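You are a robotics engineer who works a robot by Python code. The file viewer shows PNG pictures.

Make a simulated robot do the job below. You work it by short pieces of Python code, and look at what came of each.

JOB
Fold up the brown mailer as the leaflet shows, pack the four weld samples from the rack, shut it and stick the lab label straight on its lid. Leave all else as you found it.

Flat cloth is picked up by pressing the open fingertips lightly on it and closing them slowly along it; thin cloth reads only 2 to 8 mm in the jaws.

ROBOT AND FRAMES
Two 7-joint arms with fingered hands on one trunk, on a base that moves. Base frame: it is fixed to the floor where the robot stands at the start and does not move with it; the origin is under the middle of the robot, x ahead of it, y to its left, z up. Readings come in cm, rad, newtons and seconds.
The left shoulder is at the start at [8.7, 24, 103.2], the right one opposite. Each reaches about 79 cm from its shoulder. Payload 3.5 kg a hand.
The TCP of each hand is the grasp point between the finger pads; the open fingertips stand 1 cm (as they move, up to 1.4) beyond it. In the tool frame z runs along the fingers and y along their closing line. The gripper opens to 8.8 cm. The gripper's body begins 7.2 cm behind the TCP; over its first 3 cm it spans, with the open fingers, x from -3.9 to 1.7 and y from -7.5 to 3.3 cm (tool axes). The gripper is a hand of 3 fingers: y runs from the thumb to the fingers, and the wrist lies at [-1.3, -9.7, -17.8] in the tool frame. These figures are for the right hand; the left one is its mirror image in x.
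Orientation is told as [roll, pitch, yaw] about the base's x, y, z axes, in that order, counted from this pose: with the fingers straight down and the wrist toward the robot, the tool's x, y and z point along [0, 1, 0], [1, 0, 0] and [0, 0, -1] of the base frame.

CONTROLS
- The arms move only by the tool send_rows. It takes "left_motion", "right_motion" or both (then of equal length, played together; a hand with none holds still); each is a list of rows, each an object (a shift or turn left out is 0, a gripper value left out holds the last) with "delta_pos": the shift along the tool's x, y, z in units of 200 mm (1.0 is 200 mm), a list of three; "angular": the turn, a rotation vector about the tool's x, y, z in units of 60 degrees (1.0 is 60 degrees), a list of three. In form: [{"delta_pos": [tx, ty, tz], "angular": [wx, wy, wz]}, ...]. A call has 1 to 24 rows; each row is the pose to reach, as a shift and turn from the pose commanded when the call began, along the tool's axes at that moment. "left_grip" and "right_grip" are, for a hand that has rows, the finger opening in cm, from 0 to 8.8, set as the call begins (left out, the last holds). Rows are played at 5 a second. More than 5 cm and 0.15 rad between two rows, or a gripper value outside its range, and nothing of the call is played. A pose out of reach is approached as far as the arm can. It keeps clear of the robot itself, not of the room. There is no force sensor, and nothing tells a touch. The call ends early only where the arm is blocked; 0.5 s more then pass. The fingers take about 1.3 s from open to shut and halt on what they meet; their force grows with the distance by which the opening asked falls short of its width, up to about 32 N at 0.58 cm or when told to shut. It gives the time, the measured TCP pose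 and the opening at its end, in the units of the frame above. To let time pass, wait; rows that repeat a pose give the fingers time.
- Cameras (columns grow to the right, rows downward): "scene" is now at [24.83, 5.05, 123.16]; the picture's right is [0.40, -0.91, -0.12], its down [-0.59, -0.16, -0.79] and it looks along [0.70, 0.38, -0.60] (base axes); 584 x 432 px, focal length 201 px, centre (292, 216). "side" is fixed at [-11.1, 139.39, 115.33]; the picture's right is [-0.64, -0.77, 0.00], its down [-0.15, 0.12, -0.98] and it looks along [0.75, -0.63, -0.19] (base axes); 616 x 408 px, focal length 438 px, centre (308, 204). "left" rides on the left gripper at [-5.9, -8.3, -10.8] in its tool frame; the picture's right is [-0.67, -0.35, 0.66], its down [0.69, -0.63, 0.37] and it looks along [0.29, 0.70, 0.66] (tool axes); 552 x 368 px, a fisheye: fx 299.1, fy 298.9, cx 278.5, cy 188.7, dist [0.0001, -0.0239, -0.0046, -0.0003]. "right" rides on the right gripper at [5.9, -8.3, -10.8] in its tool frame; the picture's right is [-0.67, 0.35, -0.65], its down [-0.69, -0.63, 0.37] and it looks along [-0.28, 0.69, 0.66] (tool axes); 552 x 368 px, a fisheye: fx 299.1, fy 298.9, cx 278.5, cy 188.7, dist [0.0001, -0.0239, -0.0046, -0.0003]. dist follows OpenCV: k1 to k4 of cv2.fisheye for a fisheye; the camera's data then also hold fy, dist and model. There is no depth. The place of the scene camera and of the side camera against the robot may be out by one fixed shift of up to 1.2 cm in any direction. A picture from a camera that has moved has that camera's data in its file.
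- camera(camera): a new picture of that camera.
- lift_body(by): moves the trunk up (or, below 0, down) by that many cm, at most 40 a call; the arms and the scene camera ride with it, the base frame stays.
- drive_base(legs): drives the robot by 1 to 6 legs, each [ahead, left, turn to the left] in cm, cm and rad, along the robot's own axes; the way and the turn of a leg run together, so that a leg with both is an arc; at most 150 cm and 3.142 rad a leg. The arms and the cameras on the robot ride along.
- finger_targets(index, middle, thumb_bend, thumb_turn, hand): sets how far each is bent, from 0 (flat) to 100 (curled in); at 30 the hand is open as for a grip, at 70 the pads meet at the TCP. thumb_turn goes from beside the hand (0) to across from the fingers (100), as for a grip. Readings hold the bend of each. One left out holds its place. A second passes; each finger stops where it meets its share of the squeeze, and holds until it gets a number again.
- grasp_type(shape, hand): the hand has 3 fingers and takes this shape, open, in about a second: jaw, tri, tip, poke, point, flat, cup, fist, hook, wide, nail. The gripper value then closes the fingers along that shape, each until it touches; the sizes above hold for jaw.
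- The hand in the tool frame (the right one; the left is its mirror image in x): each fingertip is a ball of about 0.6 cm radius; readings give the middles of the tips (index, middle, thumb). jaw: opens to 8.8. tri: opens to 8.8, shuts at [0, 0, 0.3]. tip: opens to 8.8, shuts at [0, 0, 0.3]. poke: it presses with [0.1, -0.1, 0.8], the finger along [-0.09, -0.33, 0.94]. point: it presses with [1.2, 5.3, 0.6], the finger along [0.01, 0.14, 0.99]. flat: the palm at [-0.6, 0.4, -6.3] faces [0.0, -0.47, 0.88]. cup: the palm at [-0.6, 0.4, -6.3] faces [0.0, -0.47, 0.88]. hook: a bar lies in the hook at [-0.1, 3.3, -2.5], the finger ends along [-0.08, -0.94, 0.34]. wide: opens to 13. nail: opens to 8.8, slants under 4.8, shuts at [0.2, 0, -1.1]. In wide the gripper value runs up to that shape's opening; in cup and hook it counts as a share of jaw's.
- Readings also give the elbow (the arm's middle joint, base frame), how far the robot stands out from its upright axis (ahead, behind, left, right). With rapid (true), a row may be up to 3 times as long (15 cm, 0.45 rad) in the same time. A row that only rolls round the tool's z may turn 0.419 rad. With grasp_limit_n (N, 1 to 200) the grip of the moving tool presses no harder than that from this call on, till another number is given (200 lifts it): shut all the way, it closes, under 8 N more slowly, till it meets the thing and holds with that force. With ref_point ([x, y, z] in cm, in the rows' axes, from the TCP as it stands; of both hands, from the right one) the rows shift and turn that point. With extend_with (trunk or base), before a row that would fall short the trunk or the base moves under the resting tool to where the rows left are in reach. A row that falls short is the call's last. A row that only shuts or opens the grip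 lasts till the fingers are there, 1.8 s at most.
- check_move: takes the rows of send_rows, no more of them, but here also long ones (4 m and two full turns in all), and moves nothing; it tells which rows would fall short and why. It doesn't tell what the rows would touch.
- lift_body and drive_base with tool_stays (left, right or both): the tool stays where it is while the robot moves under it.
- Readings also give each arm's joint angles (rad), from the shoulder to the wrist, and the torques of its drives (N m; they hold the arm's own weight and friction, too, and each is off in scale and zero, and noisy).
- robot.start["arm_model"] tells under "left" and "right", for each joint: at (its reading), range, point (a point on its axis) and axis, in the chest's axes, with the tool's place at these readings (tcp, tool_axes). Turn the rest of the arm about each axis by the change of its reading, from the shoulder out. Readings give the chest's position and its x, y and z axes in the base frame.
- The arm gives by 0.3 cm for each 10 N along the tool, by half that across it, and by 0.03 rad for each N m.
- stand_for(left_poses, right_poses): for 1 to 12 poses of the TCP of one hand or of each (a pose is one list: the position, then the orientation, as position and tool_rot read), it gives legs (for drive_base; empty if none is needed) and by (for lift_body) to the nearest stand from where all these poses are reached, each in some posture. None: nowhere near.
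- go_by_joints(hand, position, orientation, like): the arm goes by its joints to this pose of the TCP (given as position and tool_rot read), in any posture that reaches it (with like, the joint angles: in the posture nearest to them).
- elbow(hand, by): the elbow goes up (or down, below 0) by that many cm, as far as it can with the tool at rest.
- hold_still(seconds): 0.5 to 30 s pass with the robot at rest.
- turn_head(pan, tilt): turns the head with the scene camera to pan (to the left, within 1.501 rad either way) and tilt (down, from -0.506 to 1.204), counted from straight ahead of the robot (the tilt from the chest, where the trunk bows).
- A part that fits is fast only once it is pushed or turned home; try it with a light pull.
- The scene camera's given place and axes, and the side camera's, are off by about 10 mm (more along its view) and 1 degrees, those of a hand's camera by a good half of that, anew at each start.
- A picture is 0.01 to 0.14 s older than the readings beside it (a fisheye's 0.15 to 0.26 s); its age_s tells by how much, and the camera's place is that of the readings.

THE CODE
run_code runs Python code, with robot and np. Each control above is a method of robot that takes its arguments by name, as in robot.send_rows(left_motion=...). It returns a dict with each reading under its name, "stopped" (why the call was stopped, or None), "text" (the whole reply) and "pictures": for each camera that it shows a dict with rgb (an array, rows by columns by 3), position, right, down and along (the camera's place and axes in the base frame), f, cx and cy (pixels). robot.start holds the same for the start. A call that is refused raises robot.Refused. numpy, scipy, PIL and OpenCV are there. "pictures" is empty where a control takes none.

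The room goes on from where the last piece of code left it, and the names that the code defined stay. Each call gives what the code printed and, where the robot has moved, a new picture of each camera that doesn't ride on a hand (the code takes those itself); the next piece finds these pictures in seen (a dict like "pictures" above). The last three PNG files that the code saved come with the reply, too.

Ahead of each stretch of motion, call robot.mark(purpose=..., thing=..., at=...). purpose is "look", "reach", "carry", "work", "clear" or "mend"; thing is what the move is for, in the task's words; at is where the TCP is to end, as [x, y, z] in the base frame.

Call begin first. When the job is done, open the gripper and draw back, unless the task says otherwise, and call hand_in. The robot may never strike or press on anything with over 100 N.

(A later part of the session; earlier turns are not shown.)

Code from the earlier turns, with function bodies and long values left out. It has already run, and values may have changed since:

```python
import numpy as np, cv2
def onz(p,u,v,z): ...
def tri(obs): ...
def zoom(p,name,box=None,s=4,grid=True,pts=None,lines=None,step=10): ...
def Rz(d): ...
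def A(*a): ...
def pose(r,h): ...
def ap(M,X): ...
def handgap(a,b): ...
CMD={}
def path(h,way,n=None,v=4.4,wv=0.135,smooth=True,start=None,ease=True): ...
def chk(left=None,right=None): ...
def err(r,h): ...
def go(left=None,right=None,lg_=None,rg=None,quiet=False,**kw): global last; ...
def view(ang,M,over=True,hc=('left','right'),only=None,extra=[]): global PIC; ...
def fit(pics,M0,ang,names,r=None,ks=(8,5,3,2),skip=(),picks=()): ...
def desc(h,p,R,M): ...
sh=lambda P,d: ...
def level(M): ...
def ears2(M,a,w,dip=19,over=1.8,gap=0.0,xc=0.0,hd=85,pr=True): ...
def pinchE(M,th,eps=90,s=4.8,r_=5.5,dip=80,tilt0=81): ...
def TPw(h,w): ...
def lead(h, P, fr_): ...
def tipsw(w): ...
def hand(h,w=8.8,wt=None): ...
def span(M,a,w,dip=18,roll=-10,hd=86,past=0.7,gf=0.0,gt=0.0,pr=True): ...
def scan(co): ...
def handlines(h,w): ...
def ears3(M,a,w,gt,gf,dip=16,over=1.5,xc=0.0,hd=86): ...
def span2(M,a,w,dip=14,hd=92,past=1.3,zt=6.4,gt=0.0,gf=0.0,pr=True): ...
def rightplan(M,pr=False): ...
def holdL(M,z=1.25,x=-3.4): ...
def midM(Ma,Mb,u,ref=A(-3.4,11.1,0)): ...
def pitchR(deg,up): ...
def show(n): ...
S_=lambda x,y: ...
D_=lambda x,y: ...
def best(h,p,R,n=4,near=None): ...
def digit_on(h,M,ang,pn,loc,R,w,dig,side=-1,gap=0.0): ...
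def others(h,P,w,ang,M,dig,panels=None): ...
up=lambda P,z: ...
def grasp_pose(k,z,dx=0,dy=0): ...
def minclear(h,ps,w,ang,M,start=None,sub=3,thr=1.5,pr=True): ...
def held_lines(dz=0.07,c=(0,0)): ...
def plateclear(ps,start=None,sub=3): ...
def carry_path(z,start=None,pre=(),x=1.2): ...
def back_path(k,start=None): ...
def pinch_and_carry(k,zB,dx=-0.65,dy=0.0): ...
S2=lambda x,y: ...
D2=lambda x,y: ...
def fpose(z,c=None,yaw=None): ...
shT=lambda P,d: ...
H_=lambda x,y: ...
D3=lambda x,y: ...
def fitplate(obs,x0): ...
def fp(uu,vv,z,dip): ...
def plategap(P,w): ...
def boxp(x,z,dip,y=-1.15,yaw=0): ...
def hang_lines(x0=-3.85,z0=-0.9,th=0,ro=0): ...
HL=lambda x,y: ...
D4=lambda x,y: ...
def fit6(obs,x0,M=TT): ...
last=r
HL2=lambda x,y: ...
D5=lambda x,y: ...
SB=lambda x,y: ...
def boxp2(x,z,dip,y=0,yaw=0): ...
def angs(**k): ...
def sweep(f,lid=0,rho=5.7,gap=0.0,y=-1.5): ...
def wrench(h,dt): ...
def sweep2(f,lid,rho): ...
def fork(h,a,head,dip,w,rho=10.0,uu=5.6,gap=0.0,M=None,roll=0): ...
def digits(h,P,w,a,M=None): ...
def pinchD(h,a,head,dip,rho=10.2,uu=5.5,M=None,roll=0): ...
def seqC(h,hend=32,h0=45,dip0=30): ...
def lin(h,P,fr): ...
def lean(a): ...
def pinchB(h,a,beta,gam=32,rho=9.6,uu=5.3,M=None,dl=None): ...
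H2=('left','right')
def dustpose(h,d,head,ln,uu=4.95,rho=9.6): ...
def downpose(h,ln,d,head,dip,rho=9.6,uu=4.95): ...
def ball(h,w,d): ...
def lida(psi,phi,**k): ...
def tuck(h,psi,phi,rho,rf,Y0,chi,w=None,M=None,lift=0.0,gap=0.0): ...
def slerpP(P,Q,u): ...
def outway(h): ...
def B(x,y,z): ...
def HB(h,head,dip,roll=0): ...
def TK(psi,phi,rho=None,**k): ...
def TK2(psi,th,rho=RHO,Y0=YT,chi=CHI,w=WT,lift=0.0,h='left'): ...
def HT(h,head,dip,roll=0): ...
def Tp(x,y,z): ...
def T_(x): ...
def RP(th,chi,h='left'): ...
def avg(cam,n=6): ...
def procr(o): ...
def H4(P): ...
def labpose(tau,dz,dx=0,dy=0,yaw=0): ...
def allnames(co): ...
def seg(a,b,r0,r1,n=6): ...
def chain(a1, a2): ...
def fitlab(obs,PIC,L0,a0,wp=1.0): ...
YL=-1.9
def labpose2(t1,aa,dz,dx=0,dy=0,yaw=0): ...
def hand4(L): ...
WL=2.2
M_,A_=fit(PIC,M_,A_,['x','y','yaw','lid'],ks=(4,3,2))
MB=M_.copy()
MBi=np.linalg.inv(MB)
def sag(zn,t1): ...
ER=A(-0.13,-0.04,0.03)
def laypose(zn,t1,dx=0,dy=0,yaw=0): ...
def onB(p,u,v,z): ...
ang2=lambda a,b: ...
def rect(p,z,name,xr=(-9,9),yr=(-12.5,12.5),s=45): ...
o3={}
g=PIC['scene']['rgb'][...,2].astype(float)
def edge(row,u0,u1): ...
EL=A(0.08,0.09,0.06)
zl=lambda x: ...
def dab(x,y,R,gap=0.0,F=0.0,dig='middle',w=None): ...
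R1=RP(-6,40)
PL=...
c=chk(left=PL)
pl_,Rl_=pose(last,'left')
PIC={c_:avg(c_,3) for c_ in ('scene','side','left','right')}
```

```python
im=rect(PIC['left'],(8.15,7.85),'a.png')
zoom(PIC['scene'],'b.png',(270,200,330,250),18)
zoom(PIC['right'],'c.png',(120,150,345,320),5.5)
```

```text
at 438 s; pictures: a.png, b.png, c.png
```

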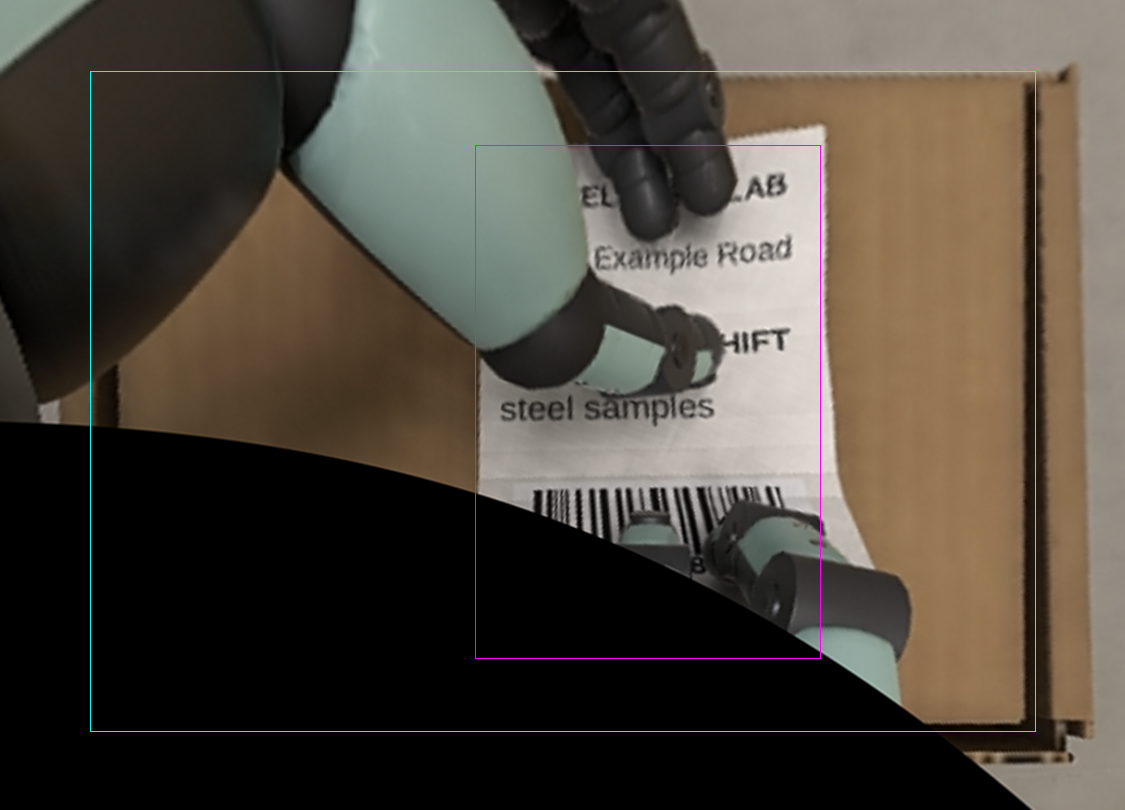

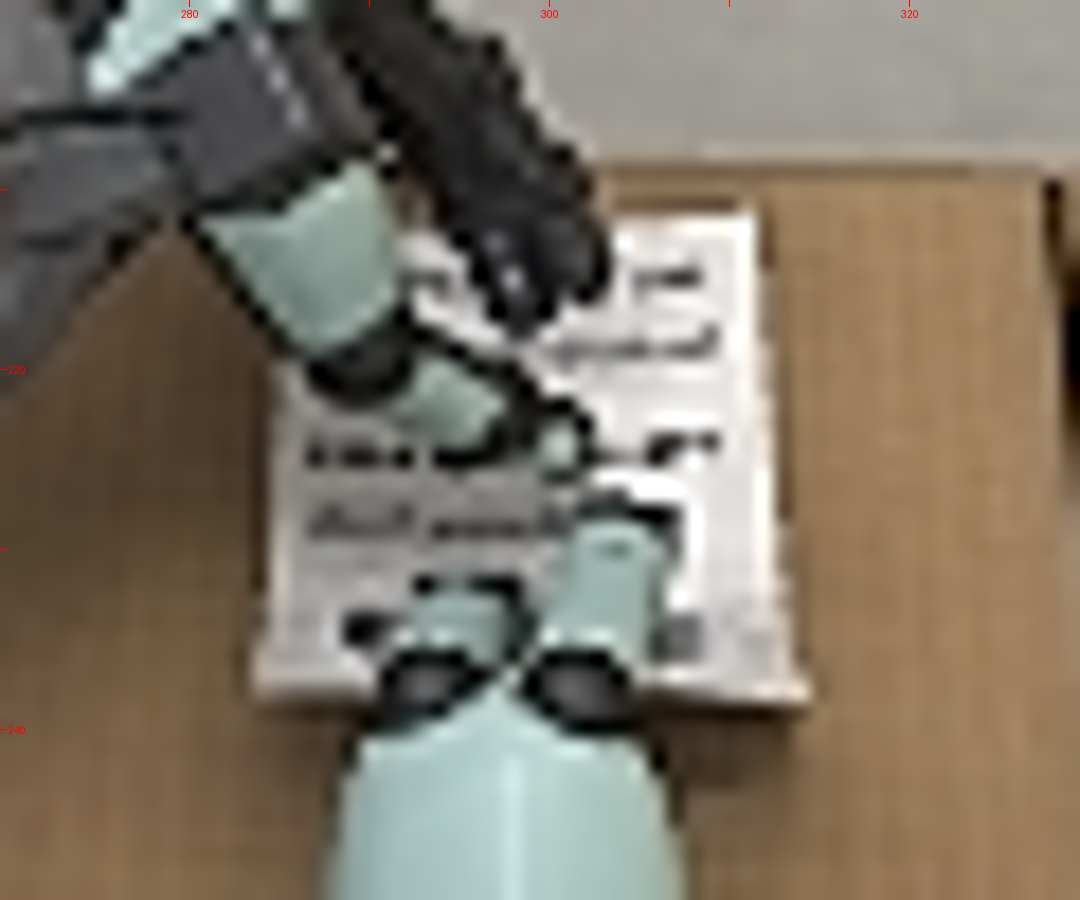

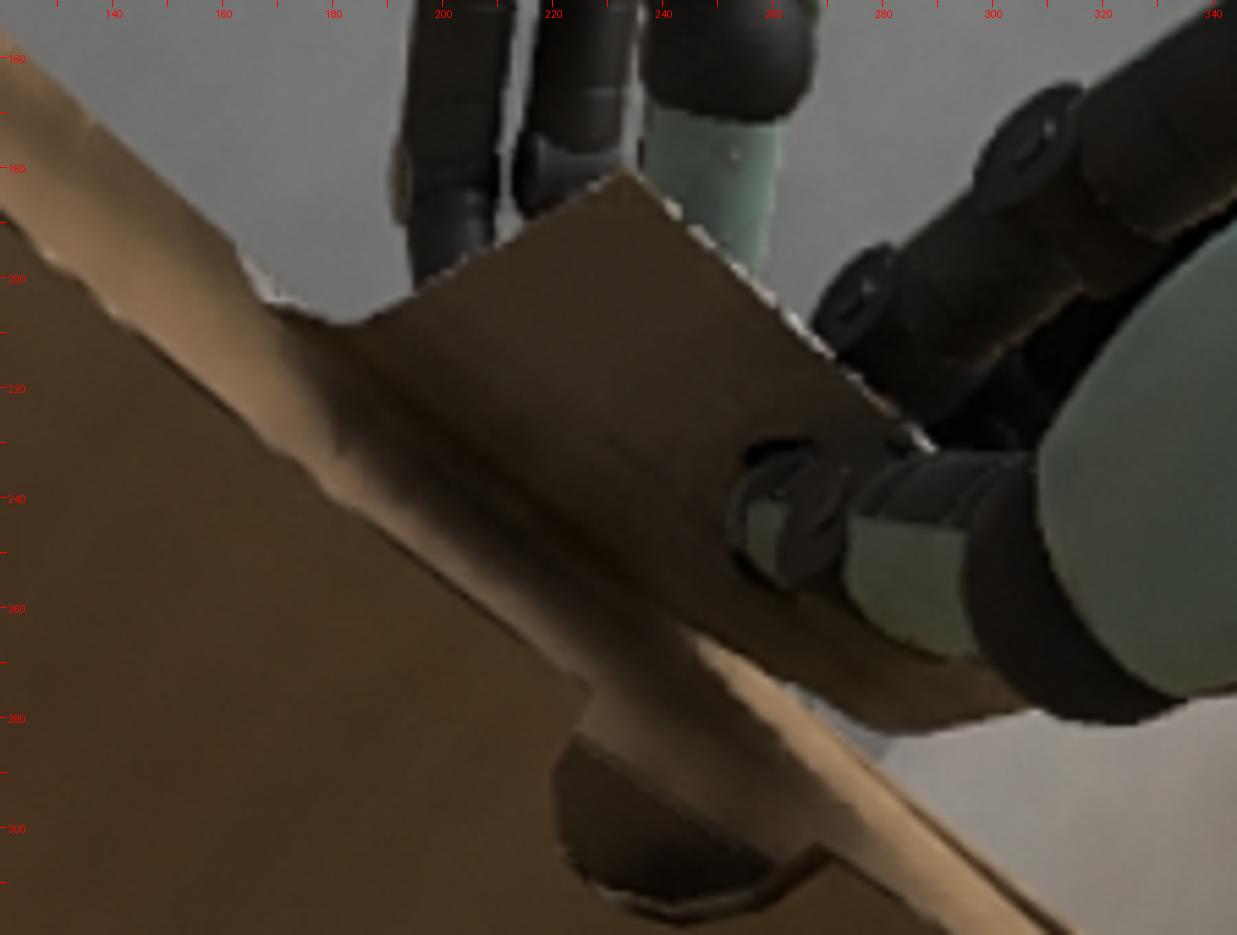

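```python
M2_,A2_=fit(PIC,M_,A_,['x','y','yaw','lid'],ks=(4,3,2))
for nm,ob in [('FR',[('left',314.3,186.5),('scene',311.5,210.7)]),('FR3',[('left',314.3,186.5),('scene',311.5,210.7),('side',370.5,219.3)]),('FL',[('right',162.5,195.5),('side',355,225.6)]),('KR',[('left',385,298),('right',284,283.5),('scene',312.8,232.5)]),('KL',[('right',183,208.7),('scene',284,234),('side',380.5,228.5)]),('NL',[('right',233,180.3),('scene',283.6,238)])]:
    t=tri([(PIC[c_],u,v) for c_,u,v in ob]); print(nm,t[1],np.round(ap(MBi,t[0]),2))
g=PIC['scene']['rgb'][...,2].astype(float)
for side,(u0,u1,v0,v1) in {'L':(280,288,222,232),'R':(310,318,213,231)}.items():
    E_=np.array([ap(MBi,np.array(onz(PIC['scene'],edge(v,u0,u1),v,MB[2,3]+8.15))) for v in range(v0,v1)]); k=np.polyfit(E_[:,0],E_[:,1],1); print(side,np.degrees(k[0]).round(2),k[1].round(2))
print(last['left_joint torques'], last['right_joint torques'])
```

```text
in T [11.23  4.09  0.1 ] rpy [ 0.    0.   -2.81] {'front': 87.5, 'back': 90.3, 'eBR': 90.0, 'eFR': 90.0, 'eBL': 89.0, 'eFL': 89.0, 'lid': 89.0, 'sL': 90.0, 'bL': 90.0, 'iL': 90.0, 'sR': 90.0, 'bR': 90.0, 'iR': 90.0, 'flap': 90.0, 'dL': 89.0, 'dR': 89.0} med 0.58
FR [0.11, 0.11] [ 5.71 -5.52  8.92]
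FR3 [0.04, 0.29, 0.33] [ 5.88 -5.66  8.47]
FL [0.06, 0.06] [5.74 1.84 7.95]
KR [0.08, 0.22, 0.18] [-1.81 -5.76  8.83]
KL [0.07, 0.07, 0.08] [-1.97  1.97  8.43]
NL [0.03, 0.03] [-4.84  1.83 10.85]
L -0.91 1.91
R 1.8 -5.75
[3.13, 2.31, -2.75, 0.86, 1.27, -1.54, -0.27] [4.21, -5.31, 0.02, 4.52, -0.28, -0.1, -0.12]
at 438 s; pictures: none, as the robot has not moved
```

```python
P0=CMD['right']; Po=(P0[0]+P0[1][:,1]*0.6,P0[1])
PR=[(P0[0]+P0[1][:,1]*0.35,P0[1]),Po,sh(Po,(-0.3,0,0.0)),sh(Po,(-1.1,0,0.05)),sh(Po,(-2.2,0,0.15)),sh(Po,(-3.4,0,0.35)),sh(Po,(-4.3,-0.4,0.7)),sh(Po,(-4.7,-1.2,1.0))]
minclear('right',PR[1:],1.5,lida(-0.5,90),MB,start=PR[1],thr=2)
for P in PR[1::2]: print([np.round(ap(MBi,P[0]+ER+P[1]@ball('right',1.5,d_)),2).tolist() for d_ in ('index','thumb')])
c=chk(right=PR); assert 'every row' in c['text']
robot.mark(purpose='clear',thing='lab label',at=[float(v) for v in PR[-1][0]])
r=go(right=PR[:2],rg=1.5)
assert r['right_gripper_width']>1.0
r=go(right=PR[2:])
PIC={c_:avg(c_,3) for c_ in ('scene','side','left','right')}
zoom(PIC['side'],'a.png',(320,190,440,280),9)
im=rect(PIC['left'],(8.15,7.85),'b.png')
zoom(PIC['right'],'c.png',(100,120,345,320),5)
```

```text
right 1.5 {'front': (1.13, 'thumb', 3), 'lid': (0.81, 'thumb', 0), 'flap': (1.17, 'thumb', 4)}
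[[-2.31, -1.72, 12.03], [-4.1, -1.85, 9.22]]
[[-3.41, -1.72, 12.08], [-5.2, -1.85, 9.27]]
[[-5.71, -1.72, 12.38], [-7.5, -1.85, 9.57]]
[[-7.01, -2.92, 13.03], [-8.8, -3.05, 10.22]]
every row is in reach
right fingertips at the last pose, as now bent (base frame): [[52.8, 49.6, 92.0], [53.0, 48.0, 92.1], [52.4, 49.1, 91.4]]
right t 440.0 err [-0.21 -0.08  0.02] [ 0.   -0.18 -0.17] w 1.9 q [0.096, -0.035, -0.901, 1.951, -1.194, -1.304, 1.6] tips [[0.5, 1.26, 0.31], [-0.98, 1.3, 0.3], [-0.07, -1.83, 0.27]]
right t 441.7 err [ 0.03  0.16 -0.11] [ 0.06 -0.19 -0.13] w 1.65 q [0.038, 0.044, -1.025, 2.077, -1.187, -1.421, 1.613] tips [[0.5, 1.26, 0.31], [-0.98, 1.3, 0.3], [0.13, -1.48, 0.24]]
at 442 s; pictures: scene, side, a.png, b.png, c.png
```

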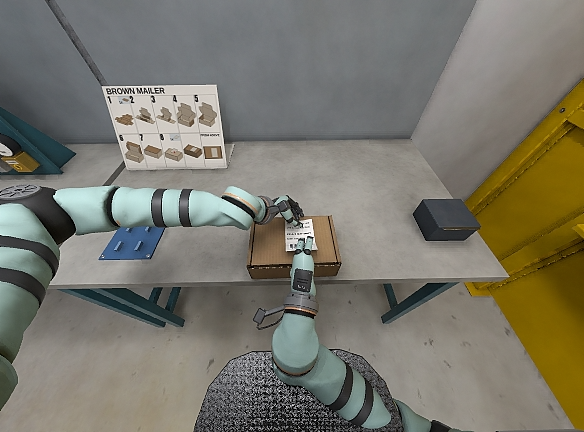

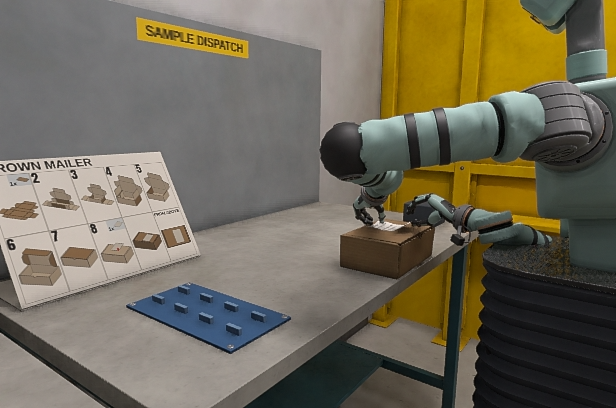

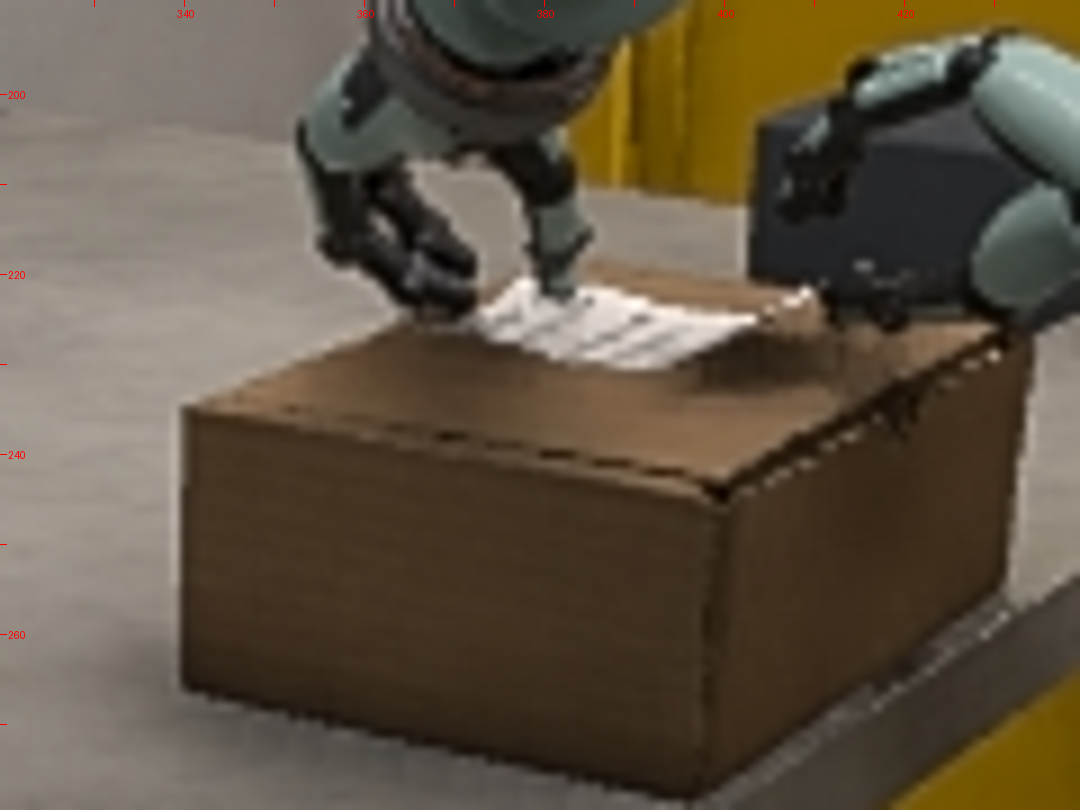

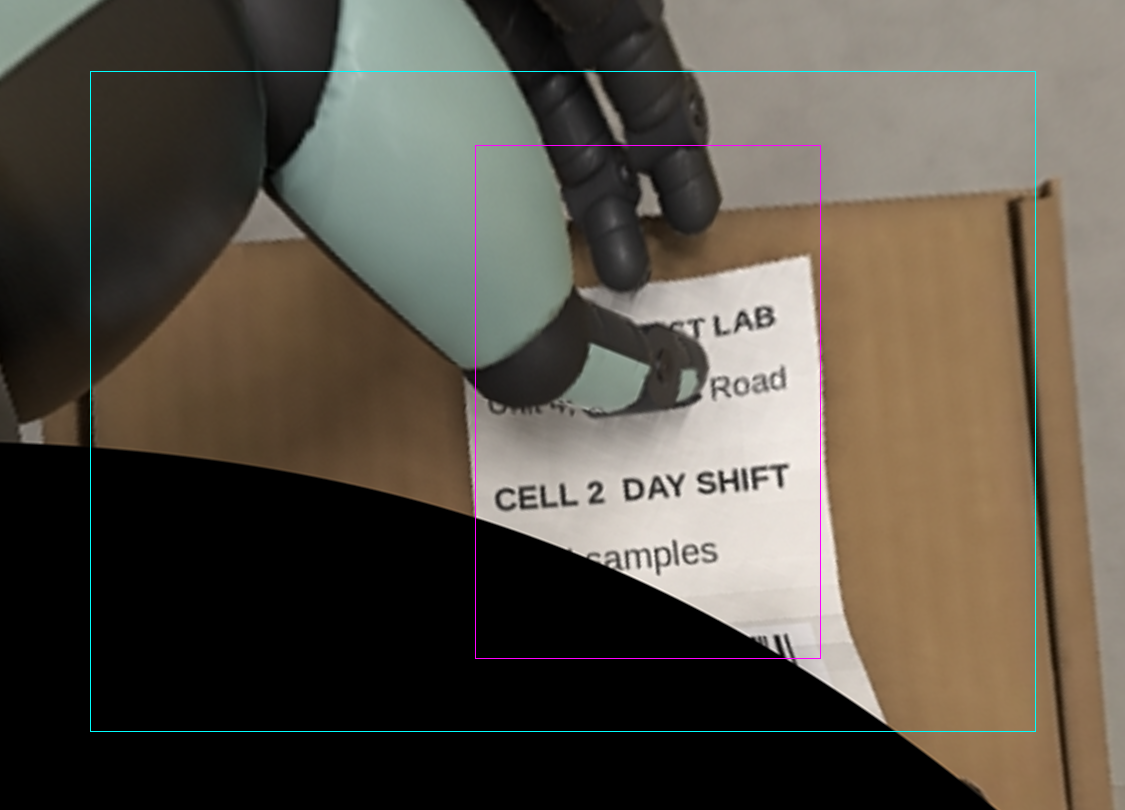

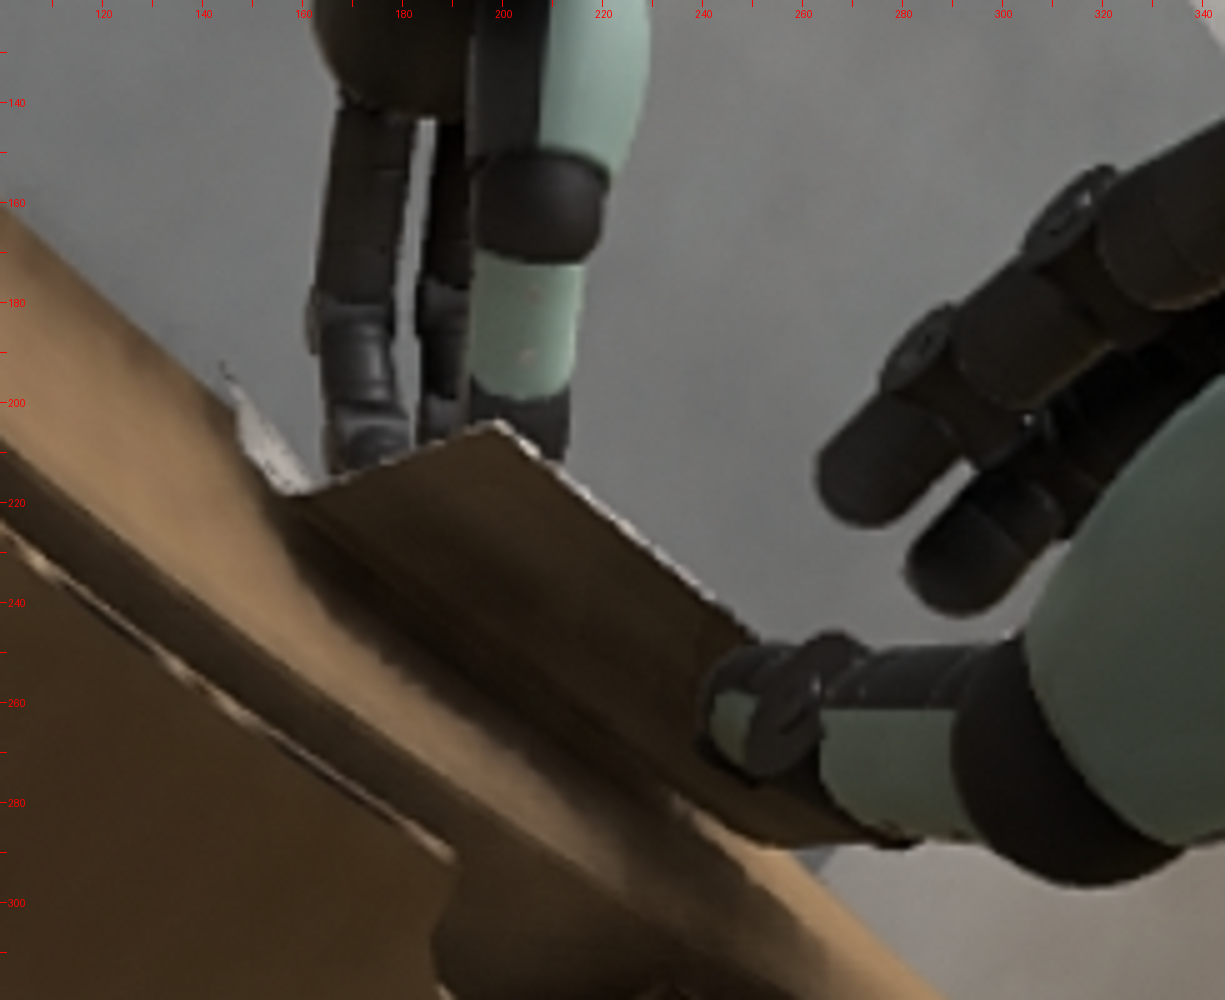

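```python
M0_=M_.copy(); M0_[:3,3]+=MB[:3,:3]@A(-3.3,0,0); M0_[:3,:3]=M0_[:3,:3]@Rz(4)
a0=dict(A_); a0.update(lid=87)
M2_,A2_=fit(PIC,M0_,a0,['x','y','yaw','lid'],ks=(8,6,4,3,2))
view(A2_,M2_,hc=('right',))
zoom(PIC['scene'],'c.png',(270,205,330,265),17)
for h in H2:
    p_,R_=pose(last,h); print(h,err(last,h),[np.round(ap(np.linalg.inv(M2_),p_+R_@(A(*t)+A(0,s_*0.26,0))),2).tolist() for t,s_ in zip(last[h+'_fingertips'],(1,1,-1))],last[h+'_bend'])
print(last['text'])
```

```text
in T [8.02 4.05 0.1 ] rpy [0.   0.   1.15] {'front': 87.5, 'back': 90.3, 'eBR': 90.0, 'eFR': 90.0, 'eBL': 89.0, 'eFL': 89.0, 'lid': 88.8, 'sL': 90.0, 'bL': 90.0, 'iL': 90.0, 'sR': 90.0, 'bR': 90.0, 'iR': 90.0, 'flap': 90.0, 'dL': 89.0, 'dR': 89.0} med 0.69
left (array([-0.1 ,  0.04,  0.75]), array([-0.09, -0.12,  0.01])) [[7.0, -2.83, 9.35], [6.29, -1.56, 8.61], [3.04, -2.1, 9.55]] [60.0, 68.0, 59.0, 100.0]
right (array([ 0.03,  0.16, -0.11]), array([ 0.06, -0.19, -0.13])) [[-3.79, -2.32, 12.83], [-4.1, -3.77, 12.81], [-5.56, -2.19, 10.07]] [64.0, 64.0, 62.0, 100.0]
clock: 441.7
left_position: [62.3, 52.02, 89.63]
left_tool_rot: [-0.7, 0.103, 0.183]
left_gripper_width: 2.1
left_shape: jaw
left_bend: [60.0, 68.0, 59.0, 100.0]
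left_fingertips: [[-0.45, 1.72, 0.28], [1.01, 1.0, 0.12], [0.03, -1.77, 0.16]]
left_joint angles: [1.361, 0.85, -1.429, 1.963, 0.866, -0.853, 2.243]
left_joint torques: [4.93, 3.72, -1.38, -4.44, 0.21, -2.04, -0.29]
left_elbow: [38.56, 87.01, 110.56]
right_position: [52.73, 49.14, 91.82]
right_tool_rot: [0.076, -1.023, -0.03]
right_gripper_width: 1.65
right_shape: wide
right_bend: [64.0, 64.0, 62.0, 100.0]
right_fingertips: [[0.5, 1.26, 0.31], [-0.98, 1.3, 0.3], [0.13, -1.48, 0.24]]
right_joint angles: [0.038, 0.044, -1.025, 2.077, -1.187, -1.421, 1.613]
right_joint torques: [2.18, -5.57, -0.85, 6.7, -1.31, -0.93, -0.25]
right_elbow: [23.9, 21.46, 83.75]
right joints allow a turn about the tool's z of: [0.175, -4.887]
trunk travel left (down, up): [-22.3, 23.2]
robot x, y, heading: [15.06, 42.23, 0.236]
stands out: [53.2, 25.9, 44.4, 30.5]
chest position: [16.22, 43.12, 114.53]
chest axes: [[0.9624, 0.2312, -0.1426], [-0.2338, 0.9723, -0.0015], [0.1383, 0.0348, 0.9898]]
head pan, tilt: [0.0, 0.75]
at 442 s; pictures: a.png, b.png, c.png
```

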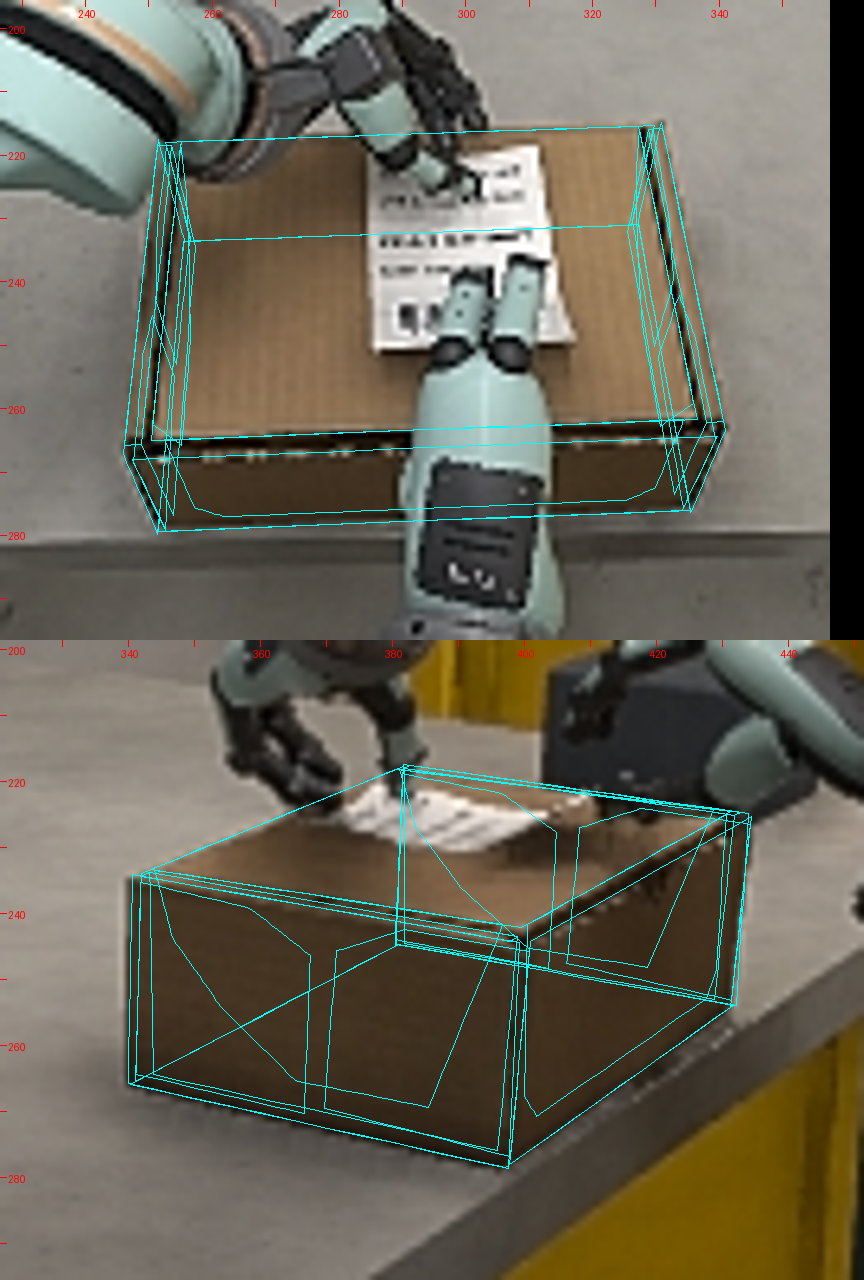

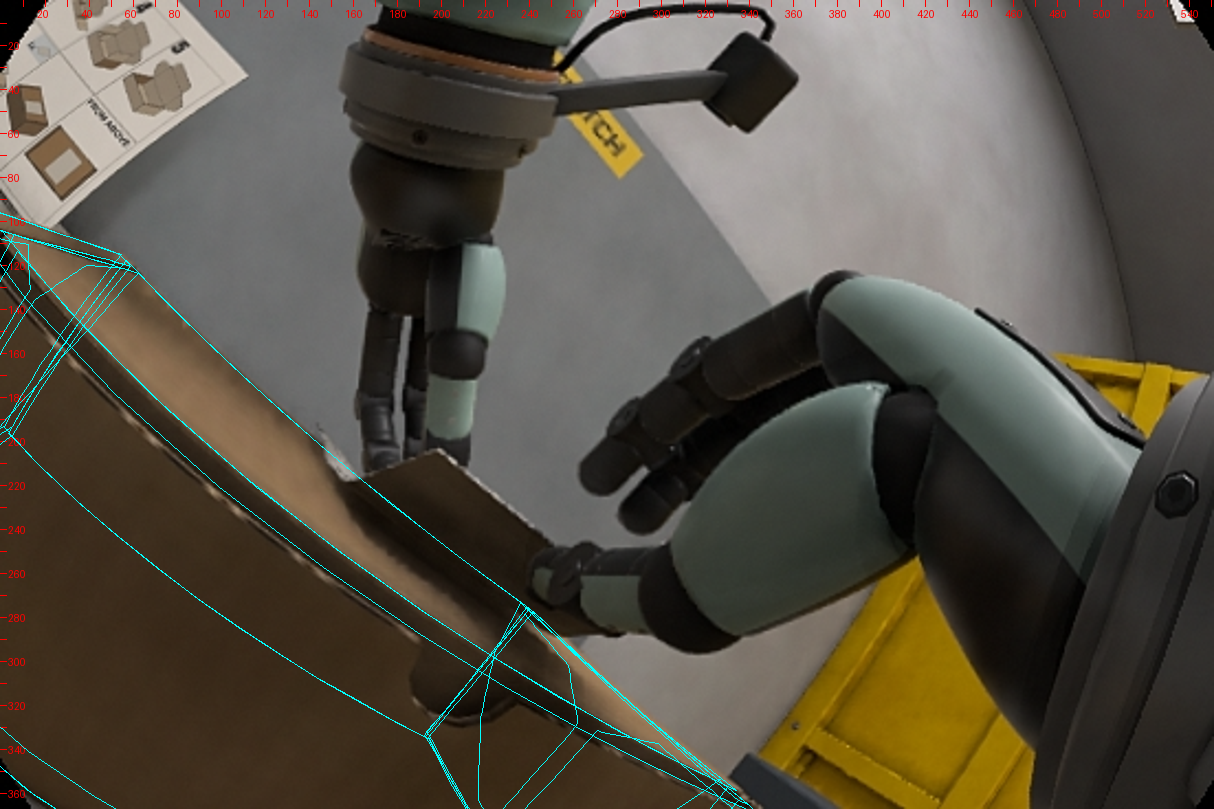

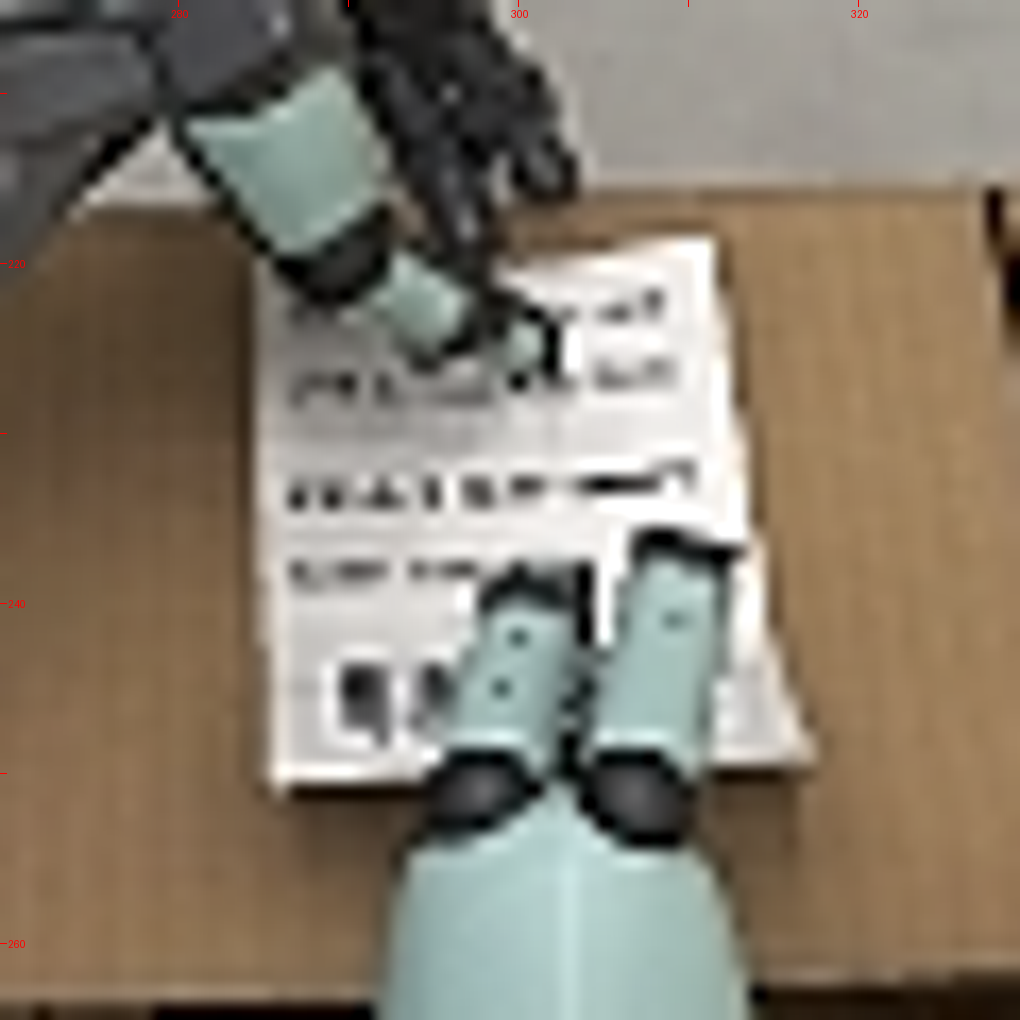

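```python
MB=M2_.copy(); MBi=np.linalg.inv(MB); ML=MB; M_,A_=M2_,A2_
o4={}
for nm,ob in [('NL',[('right',198.5,204.3),('scene',285.7,251),('side',403.5,224.9)]),('NLb',[('right',198.5,204.3),('scene',285.7,251)]),('FL',[('right',143.5,192.5),('scene',284.3,220.3)]),('KL',[('right',159,218.5),('scene',285,242),('side',391.5,230.5)])]:
    t=tri([(PIC[c_],u,v) for c_,u,v in ob]); o4[nm]=ap(MBi,t[0]); print(nm,t[1],np.round(o4[nm],2))
pa=avg('right',8); 
im=pa['rgb'].astype(float); im=(255*(im/255)**0.55).astype(np.uint8); pa2=dict(pa); pa2['rgb']=im
pr_,Rr_=pose(last,'right'); tb=pr_+Rr_@(A(*last['right_fingertips'][2]))
zoom(pa2,'a.png',(185,195,305,305),10,pts=np.array([tb]))
pb=avg('side',8); im=(255*(pb['rgb']/255.)**0.65).astype(np.uint8); pb['rgb']=im; zoom(pb,'b.png',(365,205,435,245),17,pts=np.array([tb]))
pl=avg('left',4); zoom(pl,'c.png',(180,180,460,368),4.2)
```

```text
NL [0.29, 0.18, 0.3] [-4.69  1.79 10.31]
NLb [0.01, 0.01] [-5.04  1.78 10.56]
FL [0.09, 0.09] [5.64 1.94 8.63]
KL [0.23, 0.16, 0.2] [-1.36  1.82  8.46]
at 442 s; pictures: a.png, b.png, c.png
```

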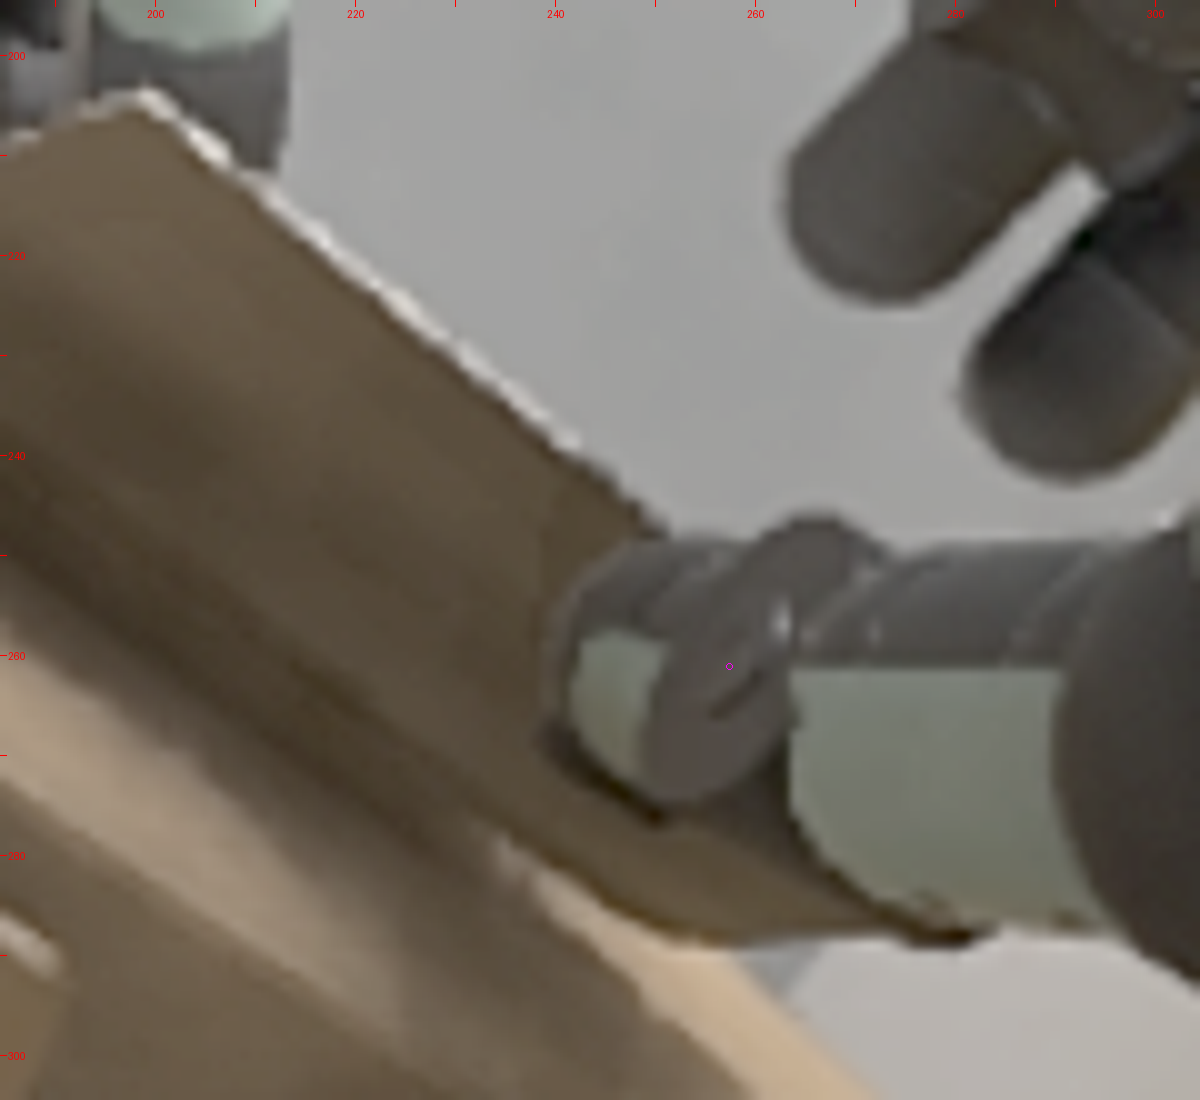

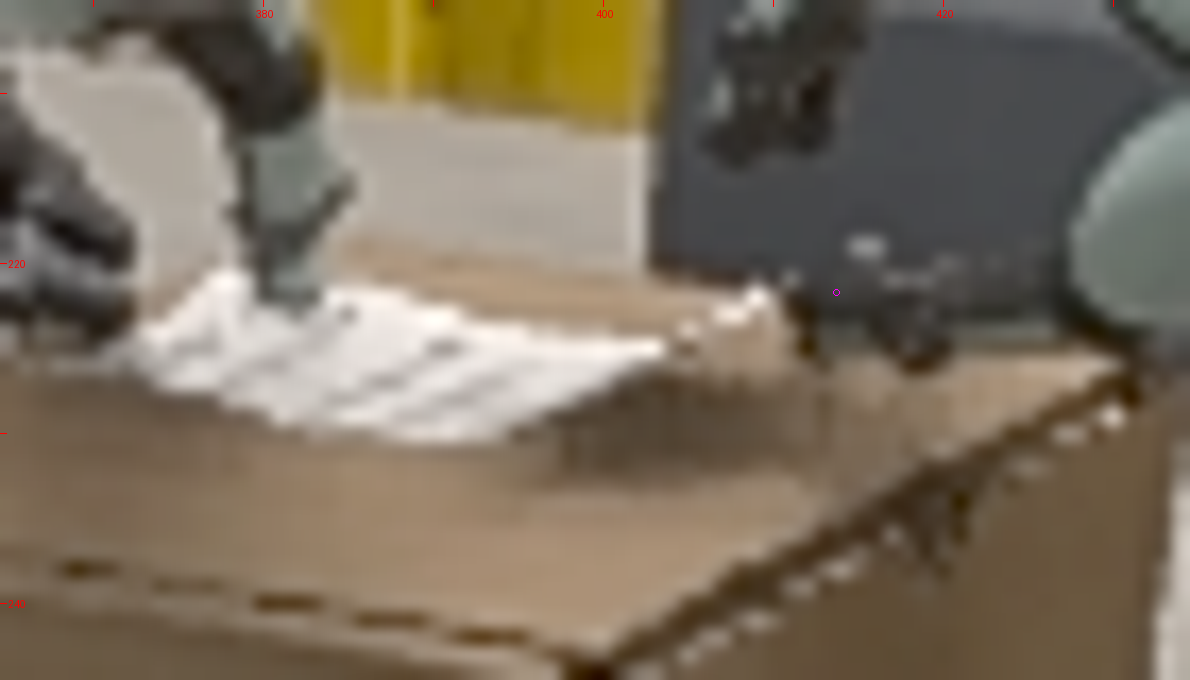

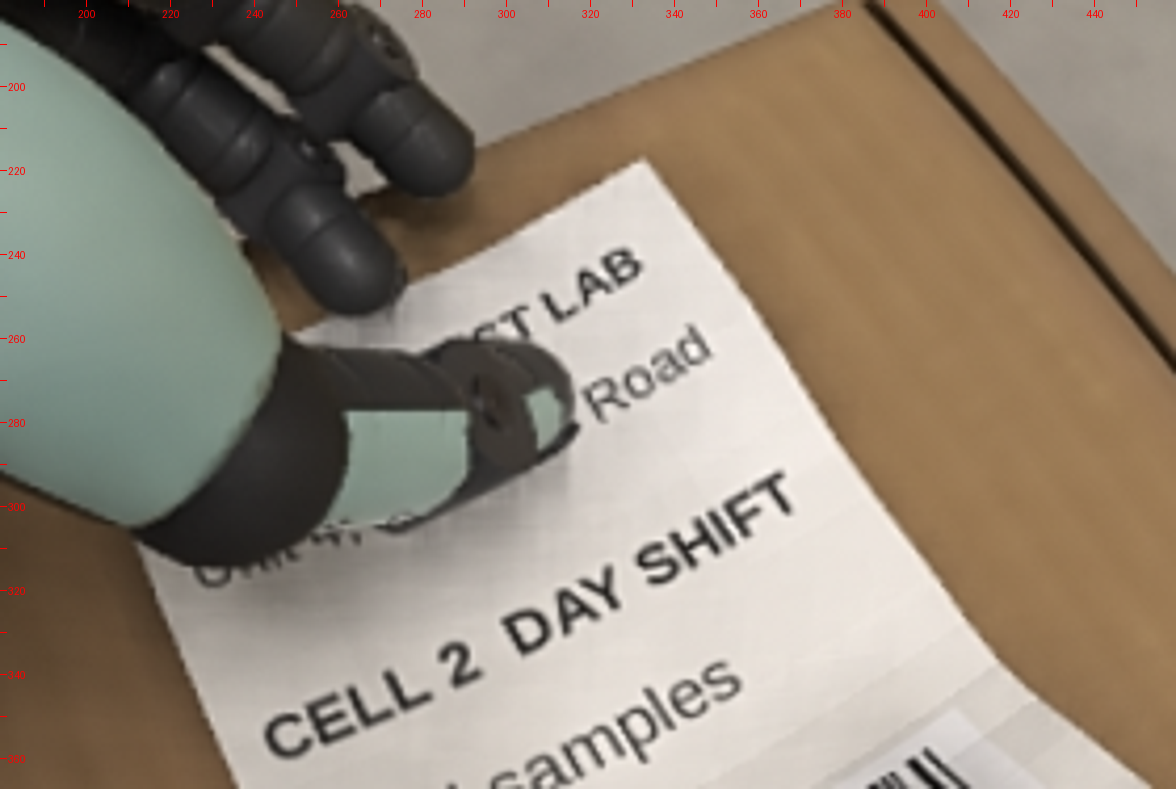

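```python
P0=CMD['right']
PR=[sh(P0,(-0.15,0,0.4)),sh(P0,(-0.4,0,0.55)),sh(P0,(-0.6,0,0.55))]
c=chk(right=PR); assert 'every row' in c['text']
robot.mark(purpose='mend',thing='lab label',at=[float(v) for v in PR[-1][0]])
r=go(right=PR,rg=3.5)
PIC={c_:avg(c_,3) for c_ in ('scene','side','left','right')}
M2_,A2_=fit(PIC,M_,A_,['x','y','yaw','lid'],ks=(6,4,3,2))
def gam(p,g=0.65): q=dict(p); q['rgb']=(255*(p['rgb']/255.)**g).astype(np.uint8); return q
zoom(gam(PIC['side']),'a.png',(335,195,445,275),10)
zoom(PIC['scene'],'b.png',(245,200,350,290),10)
zoom(gam(PIC['right']),'c.png',(100,140,345,340),5)
for h in H2:
    p_,R_=pose(last,h); print(h,err(last,h),[np.round(ap(np.linalg.inv(M2_),p_+R_@(A(*t)+A(0,s_*0.26,0))),2).tolist() for t,s_ in zip(last[h+'_fingertips'],(1,1,-1))],last[h+'_joint torques'])
```

```text
every row is in reach
right fingertips at the last pose, as now bent (base frame): [[52.8, 49.3, 93.4], [52.9, 47.8, 93.4], [51.4, 49.1, 91.0]]
right t 443.6 err [-0.2  -0.03  0.03] [-0.03 -0.13 -0.22] w 3.53 q [0.023, 0.047, -1.038, 2.112, -1.189, -1.428, 1.585] tips [[0.51, 2.24, 0.31], [-1.04, 2.25, 0.25], [-0.12, -2.4, 0.17]]
in T [8.14 3.97 0.1 ] rpy [0.   0.   0.97] {'front': 87.5, 'back': 90.3, 'eBR': 90.0, 'eFR': 90.0, 'eBL': 89.0, 'eFL': 89.0, 'lid': 89.1, 'sL': 90.0, 'bL': 90.0, 'iL': 90.0, 'sR': 90.0, 'bR': 90.0, 'iR': 90.0, 'flap': 90.0, 'dL': 89.0, 'dR': 89.0} med 0.7
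left (array([0.27, 0.21, 0.94]), array([ 0.17, -1.18,  0.35])) [[7.3, -2.64, 9.58], [7.49, -1.75, 8.6], [3.32, -1.95, 9.7]] [2.56, 0.39, -3.29, 1.31, 1.53, -0.41, -0.21]
right (array([-0.2 , -0.03,  0.03]), array([-0.03, -0.13, -0.22])) [[-4.28, -2.52, 14.35], [-4.66, -4.02, 14.33], [-7.12, -2.36, 10.0]] [2.11, -4.62, -0.52, 4.38, -0.42, -0.14, -0.08]
at 444 s; pictures: scene, side, a.png, b.png, c.png
```

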